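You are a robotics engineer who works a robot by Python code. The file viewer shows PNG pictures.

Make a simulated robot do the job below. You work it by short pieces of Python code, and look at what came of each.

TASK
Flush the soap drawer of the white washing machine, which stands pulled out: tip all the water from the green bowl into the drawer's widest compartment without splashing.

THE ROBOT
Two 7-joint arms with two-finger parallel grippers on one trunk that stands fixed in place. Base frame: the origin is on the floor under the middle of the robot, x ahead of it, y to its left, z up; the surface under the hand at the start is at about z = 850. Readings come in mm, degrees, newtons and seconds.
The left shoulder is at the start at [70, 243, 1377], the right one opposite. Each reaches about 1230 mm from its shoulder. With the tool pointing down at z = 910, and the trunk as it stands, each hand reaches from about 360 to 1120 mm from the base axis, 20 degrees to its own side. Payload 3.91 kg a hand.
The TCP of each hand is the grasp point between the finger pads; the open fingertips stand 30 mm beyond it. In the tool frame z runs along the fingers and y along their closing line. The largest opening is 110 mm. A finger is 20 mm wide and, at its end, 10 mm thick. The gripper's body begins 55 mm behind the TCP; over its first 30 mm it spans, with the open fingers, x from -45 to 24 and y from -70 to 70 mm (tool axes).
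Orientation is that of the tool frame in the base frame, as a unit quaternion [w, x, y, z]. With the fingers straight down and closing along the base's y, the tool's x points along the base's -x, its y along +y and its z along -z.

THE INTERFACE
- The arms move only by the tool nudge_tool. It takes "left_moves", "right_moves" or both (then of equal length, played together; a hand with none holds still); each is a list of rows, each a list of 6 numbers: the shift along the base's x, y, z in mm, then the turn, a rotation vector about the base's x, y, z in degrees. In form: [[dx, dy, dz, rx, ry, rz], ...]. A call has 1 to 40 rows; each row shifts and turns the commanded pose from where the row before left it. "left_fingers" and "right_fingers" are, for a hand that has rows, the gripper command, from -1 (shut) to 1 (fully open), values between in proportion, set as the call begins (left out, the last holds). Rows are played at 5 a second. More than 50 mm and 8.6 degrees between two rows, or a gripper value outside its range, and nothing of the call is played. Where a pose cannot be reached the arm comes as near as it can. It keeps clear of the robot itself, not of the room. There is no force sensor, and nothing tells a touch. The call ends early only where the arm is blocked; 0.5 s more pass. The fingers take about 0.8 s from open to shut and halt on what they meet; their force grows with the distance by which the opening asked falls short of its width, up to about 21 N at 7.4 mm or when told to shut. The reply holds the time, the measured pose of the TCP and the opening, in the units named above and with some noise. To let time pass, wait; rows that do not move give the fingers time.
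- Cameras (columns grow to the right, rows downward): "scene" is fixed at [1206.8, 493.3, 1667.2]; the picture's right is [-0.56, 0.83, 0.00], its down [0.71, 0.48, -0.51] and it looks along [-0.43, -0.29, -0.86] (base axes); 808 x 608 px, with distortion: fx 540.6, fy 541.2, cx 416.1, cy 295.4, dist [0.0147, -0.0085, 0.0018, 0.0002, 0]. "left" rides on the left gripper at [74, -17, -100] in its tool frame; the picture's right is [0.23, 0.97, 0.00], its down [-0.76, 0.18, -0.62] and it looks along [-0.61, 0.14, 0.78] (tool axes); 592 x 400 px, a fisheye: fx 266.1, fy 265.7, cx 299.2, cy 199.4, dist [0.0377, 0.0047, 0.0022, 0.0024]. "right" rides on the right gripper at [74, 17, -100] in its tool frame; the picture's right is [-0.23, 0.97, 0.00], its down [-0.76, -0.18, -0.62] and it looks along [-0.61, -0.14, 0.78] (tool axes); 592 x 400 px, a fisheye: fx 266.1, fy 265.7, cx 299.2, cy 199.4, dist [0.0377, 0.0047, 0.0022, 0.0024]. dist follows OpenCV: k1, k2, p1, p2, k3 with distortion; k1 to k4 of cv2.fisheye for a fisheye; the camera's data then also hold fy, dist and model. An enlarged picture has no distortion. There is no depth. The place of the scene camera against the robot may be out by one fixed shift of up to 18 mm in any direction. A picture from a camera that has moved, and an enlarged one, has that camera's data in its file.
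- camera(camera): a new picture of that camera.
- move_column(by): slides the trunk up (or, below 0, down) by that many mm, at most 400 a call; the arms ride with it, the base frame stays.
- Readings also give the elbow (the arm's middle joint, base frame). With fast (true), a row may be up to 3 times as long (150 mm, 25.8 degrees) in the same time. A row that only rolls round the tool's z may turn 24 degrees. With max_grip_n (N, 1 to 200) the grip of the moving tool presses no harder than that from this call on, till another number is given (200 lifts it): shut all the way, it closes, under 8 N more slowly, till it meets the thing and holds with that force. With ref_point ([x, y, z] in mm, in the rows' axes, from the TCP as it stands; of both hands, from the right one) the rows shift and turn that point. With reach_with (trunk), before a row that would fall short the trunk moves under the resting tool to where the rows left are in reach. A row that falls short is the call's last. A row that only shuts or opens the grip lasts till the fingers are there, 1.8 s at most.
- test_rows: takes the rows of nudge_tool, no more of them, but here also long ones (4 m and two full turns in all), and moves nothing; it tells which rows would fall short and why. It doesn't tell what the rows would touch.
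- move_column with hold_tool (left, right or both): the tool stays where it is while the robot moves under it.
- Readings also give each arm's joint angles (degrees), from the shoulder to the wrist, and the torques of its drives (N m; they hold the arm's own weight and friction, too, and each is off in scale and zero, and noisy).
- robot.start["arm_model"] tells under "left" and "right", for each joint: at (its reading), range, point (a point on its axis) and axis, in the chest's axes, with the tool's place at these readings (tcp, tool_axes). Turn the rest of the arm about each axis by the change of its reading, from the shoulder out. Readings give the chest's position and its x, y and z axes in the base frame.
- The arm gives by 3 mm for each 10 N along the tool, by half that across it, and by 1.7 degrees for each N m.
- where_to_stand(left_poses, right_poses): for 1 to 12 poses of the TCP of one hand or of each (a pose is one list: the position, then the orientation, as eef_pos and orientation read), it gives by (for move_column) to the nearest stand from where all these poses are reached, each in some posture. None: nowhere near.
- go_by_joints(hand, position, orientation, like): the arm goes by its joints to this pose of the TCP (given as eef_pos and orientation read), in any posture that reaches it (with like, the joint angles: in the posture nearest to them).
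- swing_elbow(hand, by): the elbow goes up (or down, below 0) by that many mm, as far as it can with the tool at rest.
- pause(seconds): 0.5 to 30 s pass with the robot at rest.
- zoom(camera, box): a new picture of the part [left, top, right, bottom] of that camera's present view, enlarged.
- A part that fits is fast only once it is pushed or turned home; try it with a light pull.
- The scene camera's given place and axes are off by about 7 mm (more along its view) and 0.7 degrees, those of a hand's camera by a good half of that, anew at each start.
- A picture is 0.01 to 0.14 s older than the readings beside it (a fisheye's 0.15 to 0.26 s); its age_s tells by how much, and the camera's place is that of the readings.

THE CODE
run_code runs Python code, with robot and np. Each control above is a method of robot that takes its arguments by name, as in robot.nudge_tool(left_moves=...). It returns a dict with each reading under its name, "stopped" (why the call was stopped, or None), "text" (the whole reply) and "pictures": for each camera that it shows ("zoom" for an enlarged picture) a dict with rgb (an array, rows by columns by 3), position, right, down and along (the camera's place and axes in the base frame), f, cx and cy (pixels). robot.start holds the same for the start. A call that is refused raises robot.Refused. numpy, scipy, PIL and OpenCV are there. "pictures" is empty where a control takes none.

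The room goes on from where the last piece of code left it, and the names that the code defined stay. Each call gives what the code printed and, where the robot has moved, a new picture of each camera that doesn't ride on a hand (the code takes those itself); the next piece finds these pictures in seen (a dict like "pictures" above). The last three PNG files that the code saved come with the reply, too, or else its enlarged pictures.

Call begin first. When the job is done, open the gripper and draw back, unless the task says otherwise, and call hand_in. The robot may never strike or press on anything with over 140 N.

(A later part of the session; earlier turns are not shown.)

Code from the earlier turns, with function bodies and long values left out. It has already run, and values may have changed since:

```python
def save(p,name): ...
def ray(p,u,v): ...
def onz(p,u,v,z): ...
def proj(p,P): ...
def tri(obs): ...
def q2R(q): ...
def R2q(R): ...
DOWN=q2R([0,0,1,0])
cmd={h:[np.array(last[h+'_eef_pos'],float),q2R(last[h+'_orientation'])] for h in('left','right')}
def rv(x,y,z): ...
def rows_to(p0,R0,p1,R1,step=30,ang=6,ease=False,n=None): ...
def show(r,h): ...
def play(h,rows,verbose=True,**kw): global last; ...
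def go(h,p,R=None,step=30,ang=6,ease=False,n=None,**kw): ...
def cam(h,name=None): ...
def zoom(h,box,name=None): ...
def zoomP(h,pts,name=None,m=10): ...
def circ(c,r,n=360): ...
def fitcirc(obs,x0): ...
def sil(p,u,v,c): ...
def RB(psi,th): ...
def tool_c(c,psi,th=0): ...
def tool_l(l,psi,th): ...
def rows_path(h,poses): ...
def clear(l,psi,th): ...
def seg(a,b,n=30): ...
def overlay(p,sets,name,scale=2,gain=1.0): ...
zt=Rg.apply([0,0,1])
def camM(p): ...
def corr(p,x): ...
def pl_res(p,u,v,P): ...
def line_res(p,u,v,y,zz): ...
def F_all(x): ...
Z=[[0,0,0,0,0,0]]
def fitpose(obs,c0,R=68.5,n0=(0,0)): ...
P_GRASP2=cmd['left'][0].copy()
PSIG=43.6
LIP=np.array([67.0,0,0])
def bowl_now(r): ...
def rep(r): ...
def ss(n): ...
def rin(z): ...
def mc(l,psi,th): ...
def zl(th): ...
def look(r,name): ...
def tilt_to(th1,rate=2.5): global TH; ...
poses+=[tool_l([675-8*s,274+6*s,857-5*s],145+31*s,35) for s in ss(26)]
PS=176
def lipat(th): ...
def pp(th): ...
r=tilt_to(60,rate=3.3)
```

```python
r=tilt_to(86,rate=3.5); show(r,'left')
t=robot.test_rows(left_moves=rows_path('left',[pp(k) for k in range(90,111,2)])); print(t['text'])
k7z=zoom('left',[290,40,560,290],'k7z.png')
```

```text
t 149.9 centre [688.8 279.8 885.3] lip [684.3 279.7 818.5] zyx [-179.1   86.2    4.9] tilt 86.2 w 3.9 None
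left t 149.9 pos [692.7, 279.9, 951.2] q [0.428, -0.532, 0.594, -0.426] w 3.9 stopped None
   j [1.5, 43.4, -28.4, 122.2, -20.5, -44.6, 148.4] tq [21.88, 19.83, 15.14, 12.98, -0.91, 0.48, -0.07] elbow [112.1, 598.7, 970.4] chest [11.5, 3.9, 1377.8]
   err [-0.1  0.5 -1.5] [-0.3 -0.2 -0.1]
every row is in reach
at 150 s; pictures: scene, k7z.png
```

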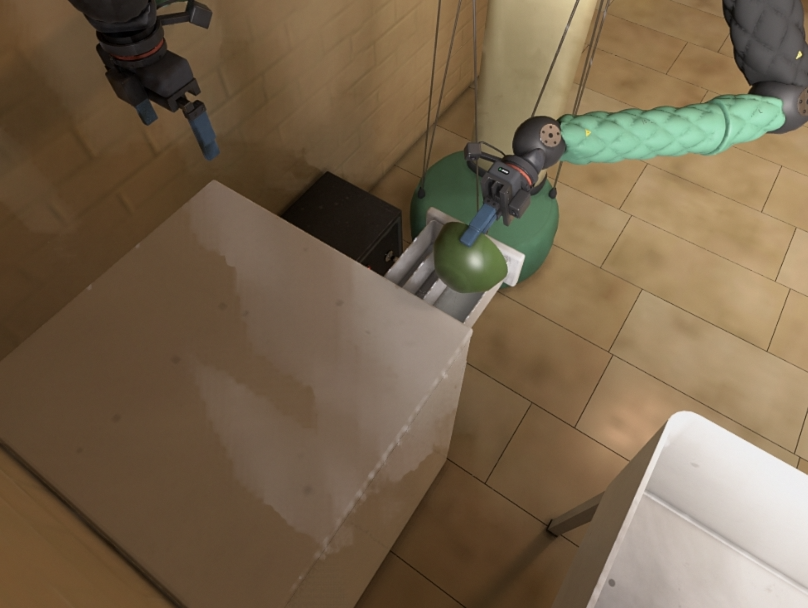

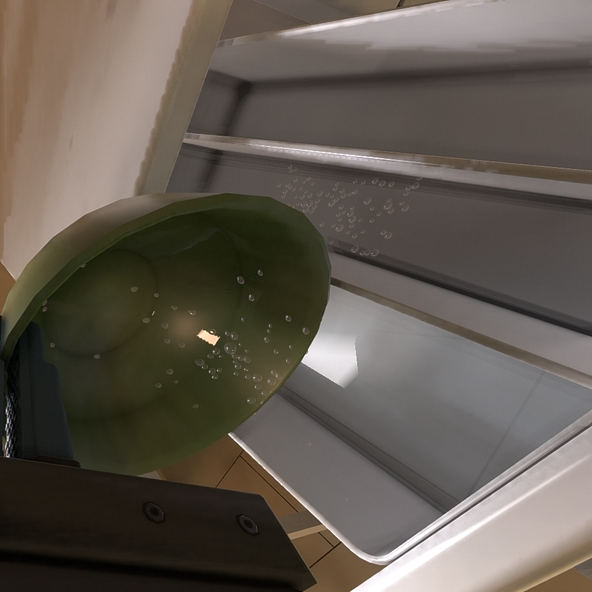

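```python
r=tilt_to(103,rate=5); show(r,'left')
r=robot.pause(seconds=4); rep(r)
k8z=zoom('left',[260,60,500,270],'k8z.png')
k8=cam('left','k8.png')
```

```text
t 153.7 centre [668.9 283.3 883.3] lip [683.7 282.  817.9] zyx [ -5.2  77.2 178.9] tilt 102.8 w 3.9 None
left t 153.7 pos [653.8, 284.7, 947.5] q [0.504, -0.469, 0.522, -0.504] w 3.9 stopped None
   j [-13.6, 23.6, -10.0, 120.9, -40.3, -20.0, 145.6] tq [12.4, 9.61, 10.51, 15.24, -0.48, 0.85, -0.01] elbow [-12.5, 456.0, 884.0] chest [10.6, 1.6, 1376.3]
   err [ 0.1  2.6 -2. ] [-0.2  0.2 -0.2]
t 157.7 centre [669.4 282.1 884.3] lip [684.2 280.8 818.9] zyx [ -5.2  77.2 178.9] tilt 102.8 w 3.9 None
at 158 s; pictures: scene, k8z.png, k8.png
```

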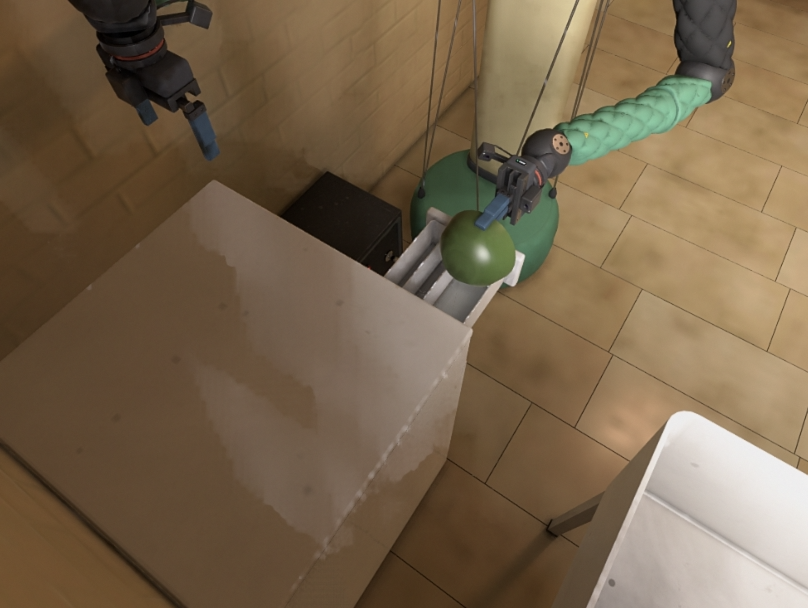

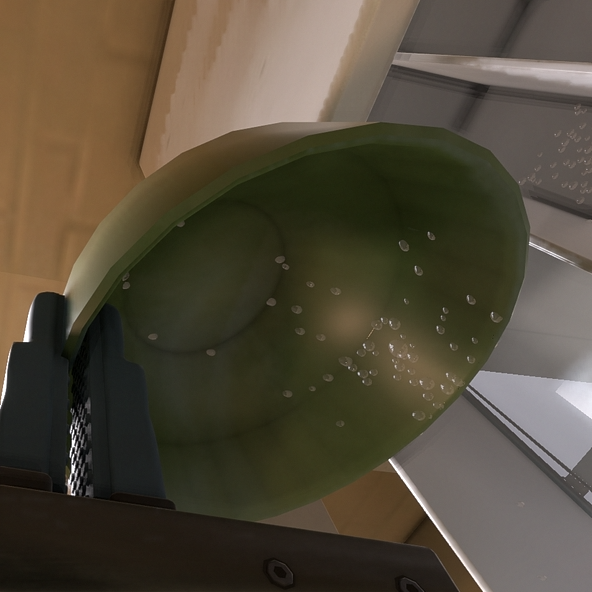

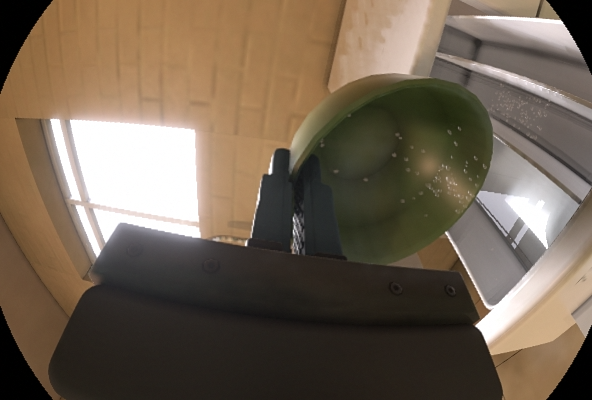

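```python
def back(th):
    l=lipat(th); l[2]+=np.interp(th,[0,30,90,103],[45,25,10,0]); return tool_l(l,PS-np.interp(th,[0,30],[20,0]),th)
poses=[back(103-63*s) for s in ss(36)]
r=play('left',rows_path('left',poses)); rep(r)
r=robot.pause(seconds=1.5)
poses=[back(40-40*s) for s in ss(24)]
print(robot.test_rows(left_moves=rows_path('left',poses))['text'])
r=play('left',rows_path('left',poses)); rep(r)
```

```text
left t 165.2 pos [769.0, 273.6, 952.4] q [0.175, -0.643, 0.727, -0.168] w 3.9 stopped None
   j [25.5, 39.4, -33.0, 111.4, 30.9, -84.6, 121.9] tq [37.55, 15.15, 17.97, 9.73, -0.35, 0.41, -0.13] elbow [283.7, 570.6, 999.7] chest [14.1, 3.6, 1375.9]
   err [ 0.7  0.7 -1. ] [-0.3  0.1 -0.1]
t 165.2 centre [718.8 276.9 909.6] lip [667.6 280.3 866.6] zyx [176.2  40.    0.4] tilt 40.0 w 3.9 None
every row is in reach
left t 171.9 pos [789.7, 227.2, 949.5] q [-0.054, -0.519, 0.848, 0.088] w 3.9 stopped None
   j [52.0, 36.7, -59.3, 91.8, 63.7, -106.7, 109.0] tq [51.2, 7.67, 20.89, 6.76, 0.05, -0.73, -0.08] elbow [438.6, 540.7, 1113.1] chest [15.2, 1.3, 1375.7]
   err [ 1.2  1.3 -1. ] [-0.4  0.1  0.4]
t 171.9 centre [729.2 253.6 948.9] lip [667.8 280.4 948.8] zyx [156.4   0.1   0.4] tilt 0.4 w 3.9 None
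at 172 s; pictures: scene
```

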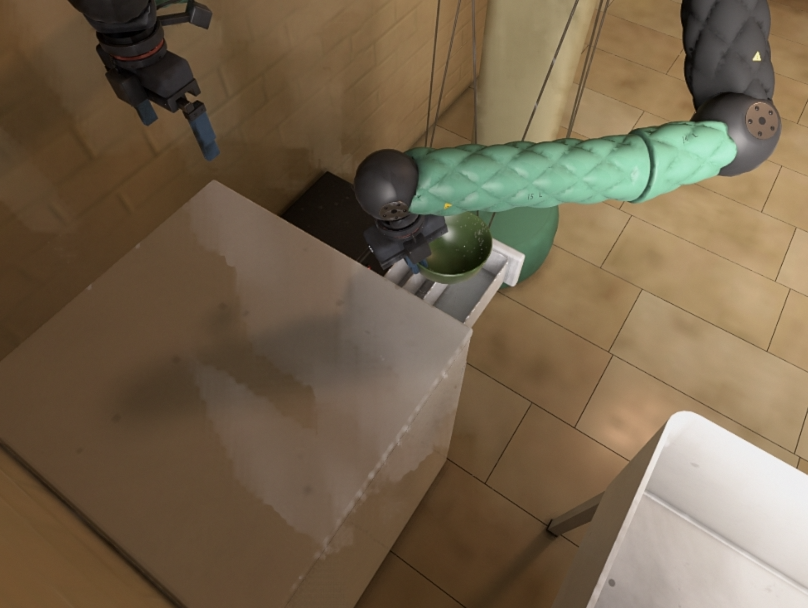

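```python
ca=np.array(lipat(0))+[0,0,45]-RB(156,0).apply(LIP); cb=np.array([900,235,945.]); cc=np.array([1105,264,932.])
poses=[tool_c(ca+(cb-ca)*s,156+(115-156)*s) for s in ss(20)]
r=play('left',rows_path('left',poses),verbose=False); rep(r)
poses=[tool_c(cb+(cc-cb)*s,115+(PSIG-115)*s) for s in ss(30)]
r=play('left',rows_path('left',poses)); rep(r)
print(P_GRASP2,cmd['left'][0])
tgt=cmd['left'][0].copy(); tgt[2]=P_GRASP2[2]+3
r=go('left',tgt,step=3,ease=True)
tgt[2]=P_GRASP2[2]-0.3
r=go('left',tgt,n=4)
r=robot.pause(seconds=0.7); show(r,'left')
m1=zoom('left',[260,60,500,270],'m1.png')
```

```text
t 176.2 centre [901.2 234.3 943.4] lip [872.3 294.7 943.6] zyx [115.5  -0.1   0.4] tilt 0.4 w 3.9 None
left t 182.4 pos [1058.1, 218.5, 929.5] q [0.046, 0.416, 0.903, 0.095] w 3.9 stopped None
   j [71.0, 20.4, -79.1, 49.5, 61.9, -76.6, -18.6] tq [68.07, -0.26, 16.77, 2.91, -0.64, 0.05, -0.04] elbow [564.7, 395.3, 1213.9] chest [18.7, 0.3, 1375.7]
   err [ 0.9  0.  -3. ] [ 0.2 -0.   0.4]
t 182.4 centre [1105.6  264.3  929.2] lip [1153.8  310.9  929.4] zyx [44.  -0.2  0.2] tilt 0.2 w 3.9 None
[1055.3  219.9  914. ] [1057.2  218.5  932.5]
left t 184.6 pos [1058.1, 217.9, 916.3] q [0.046, 0.416, 0.903, 0.095] w 3.9 stopped None
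   j [70.2, 19.8, -79.0, 48.2, 61.5, -75.6, -19.0] tq [67.24, -1.38, 17.15, 2.56, -0.64, -0.07, -0.07] elbow [565.3, 391.1, 1205.7] chest [18.8, 0.1, 1375.7]
   err [ 0.9 -0.6 -0.7] [ 0.2 -0.   0.4]
left t 185.7 pos [1058.5, 219.8, 914.0] q [0.046, 0.417, 0.903, 0.096] w 3.9 stopped None
   j [70.1, 19.7, -79.0, 47.9, 61.3, -75.4, -19.1] tq [63.95, 0.86, 15.39, 1.77, -0.45, -0.29, 0.14] elbow [561.2, 390.1, 1206.0] chest [17.1, 0.9, 1375.8]
   err [1.3 1.3 0.3] [ 0.3 -0.1  0.3]
left t 186.4 pos [1058.5, 219.7, 913.9] q [0.046, 0.417, 0.903, 0.096] w 3.9 stopped None
   j [70.1, 19.6, -79.0, 47.8, 61.3, -75.5, -19.2] tq [61.97, 1.17, 14.86, 1.2, -0.38, -0.08, -0.03] elbow [561.2, 390.1, 1206.0] chest [17.0, 0.7, 1375.7]
   err [1.3 1.2 0.2] [ 0.3 -0.1  0.3]
at 186 s; pictures: scene, m1.png
```

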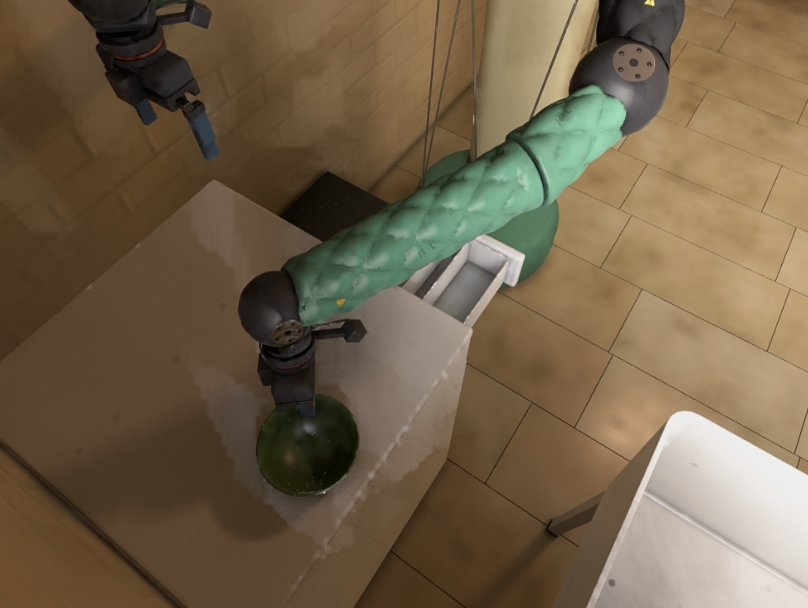

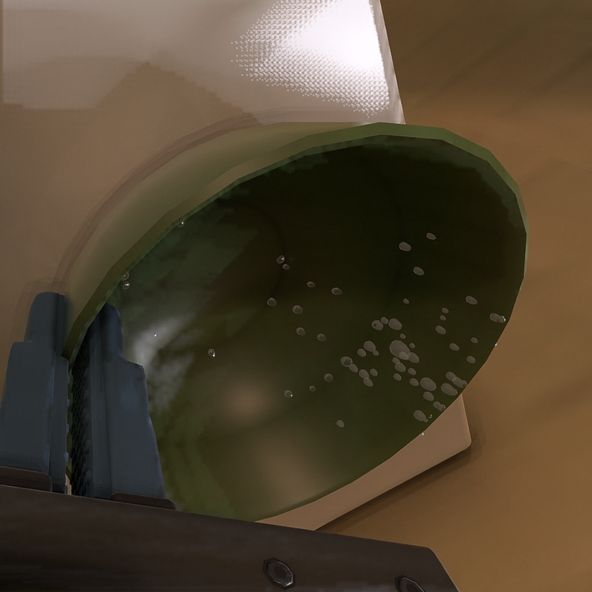

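```python
play('left',Z*3,left_fingers=-0.75,verbose=False)
play('left',Z*3,left_fingers=-0.3)
go('left',cmd['left'][0]-zt*90,step=12,ease=True)
go('left',[900,290,1060],rv(0,0,-20)*DOWN,left_fingers=1,verbose=False)
go('left',[720,300,1040],DOWN)
robot.pause(seconds=1)
f1=zoomP('left',[[610,140,812],[610,330,812],[800,140,812],[800,330,812]],'f1.png')
go('left',[645,430,1158],DOWN)
robot.pause(seconds=1)
f2=zoom('scene',[370,195,540,335],'f2.png')
f3=zoom('scene',[220,170,560,520],'f3.png')
```

```text
left t 188.8 pos [1057.8, 218.4, 912.8] q [0.044, 0.416, 0.903, 0.094] w 38.5 stopped None
   j [70.0, 19.6, -78.8, 47.6, 61.5, -75.5, -19.4] tq [64.32, -0.55, 15.37, 2.21, -0.28, -0.08, -0.07] elbow [563.5, 389.0, 1204.7] chest [17.5, 1.1, 1375.7]
   err [ 0.6 -0.1 -0.9] [0.2 0.2 0.4]
left t 191.5 pos [1042.9, 207.1, 1001.3] q [0.044, 0.416, 0.903, 0.094] w 38.5 stopped None
   j [73.7, 23.3, -78.1, 57.5, 62.6, -82.4, -15.2] tq [63.76, -0.4, 17.96, 1.72, -0.26, -0.14, -0.09] elbow [565.8, 421.7, 1242.3] chest [17.4, 1.3, 1376.3]
   err [ 0.   0.6 -0.4] [0.2 0.2 0.4]
left t 195.0 pos [721.7, 301.9, 1040.1] q [-0.001, -0.002, 1.0, -0.001] w 109.6 stopped None
   j [60.5, 55.2, -68.1, 110.2, 73.2, -92.5, 51.6] tq [41.48, 10.58, 20.94, 2.32, 0.02, -0.19, -0.12] elbow [371.3, 668.8, 1224.5] chest [12.8, 3.8, 1377.7]
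   err [1.7 1.9 0.1] [-0.1  0.1  0.2]
left t 197.8 pos [649.0, 431.9, 1158.4] q [-0.001, -0.001, 1.0, -0.002] w 109.6 stopped None
   j [63.6, 72.2, -62.0, 118.6, 84.1, -95.8, 44.2] tq [33.07, 12.46, 20.29, -0.08, -0.1, -0.19, -0.11] elbow [254.8, 743.0, 1306.2] chest [12.6, 4.3, 1378.7]
   err [4.  1.9 0.4] [-0.2  0.1  0.1]
at 199 s; pictures: scene, f1.png, f2.png, f3.png
```

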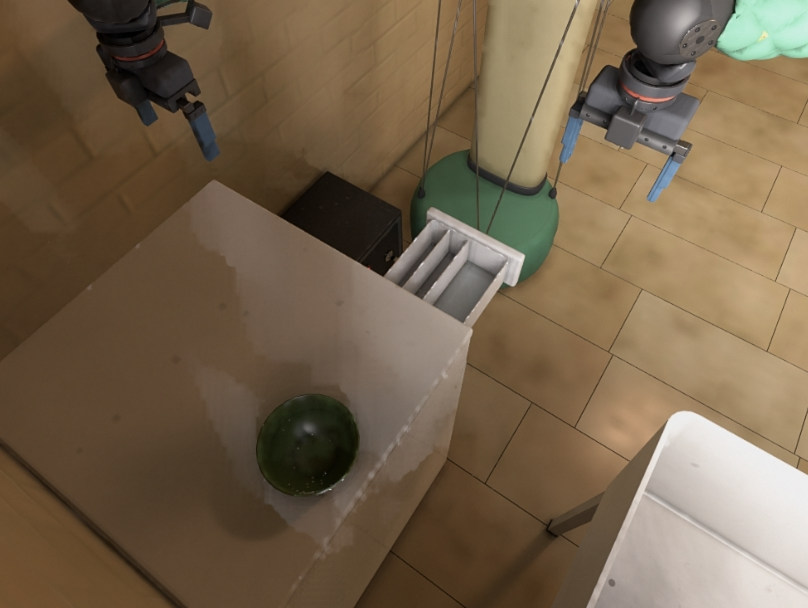

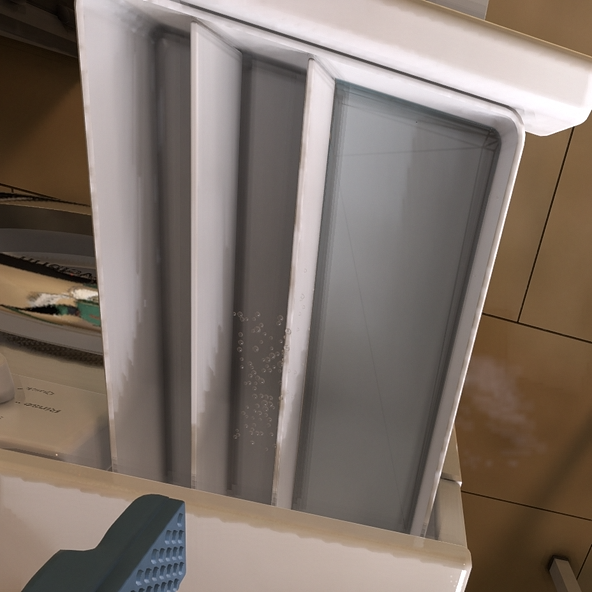

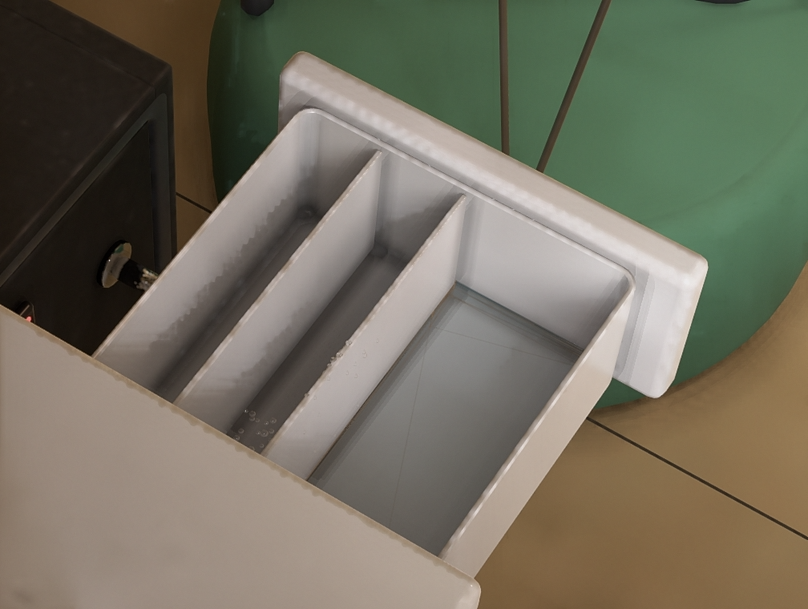

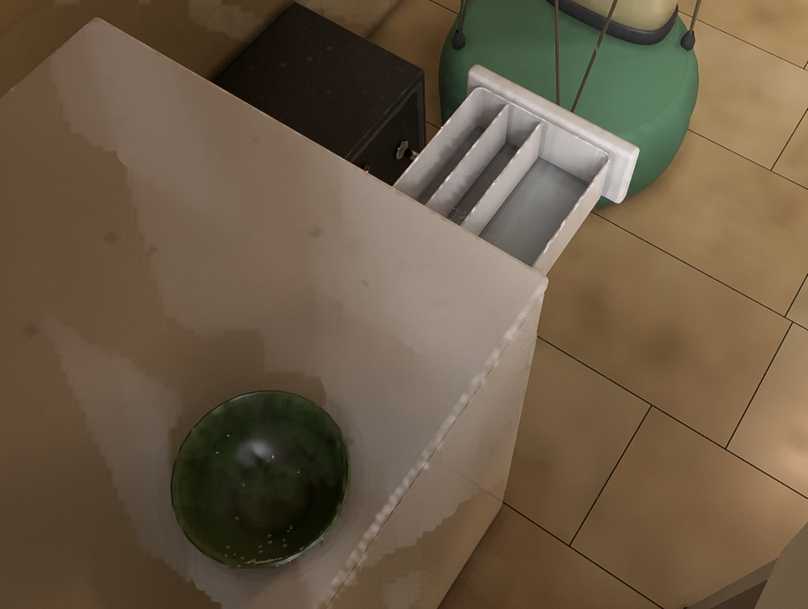

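Request:
hand_in()

```text
Handed in.
```

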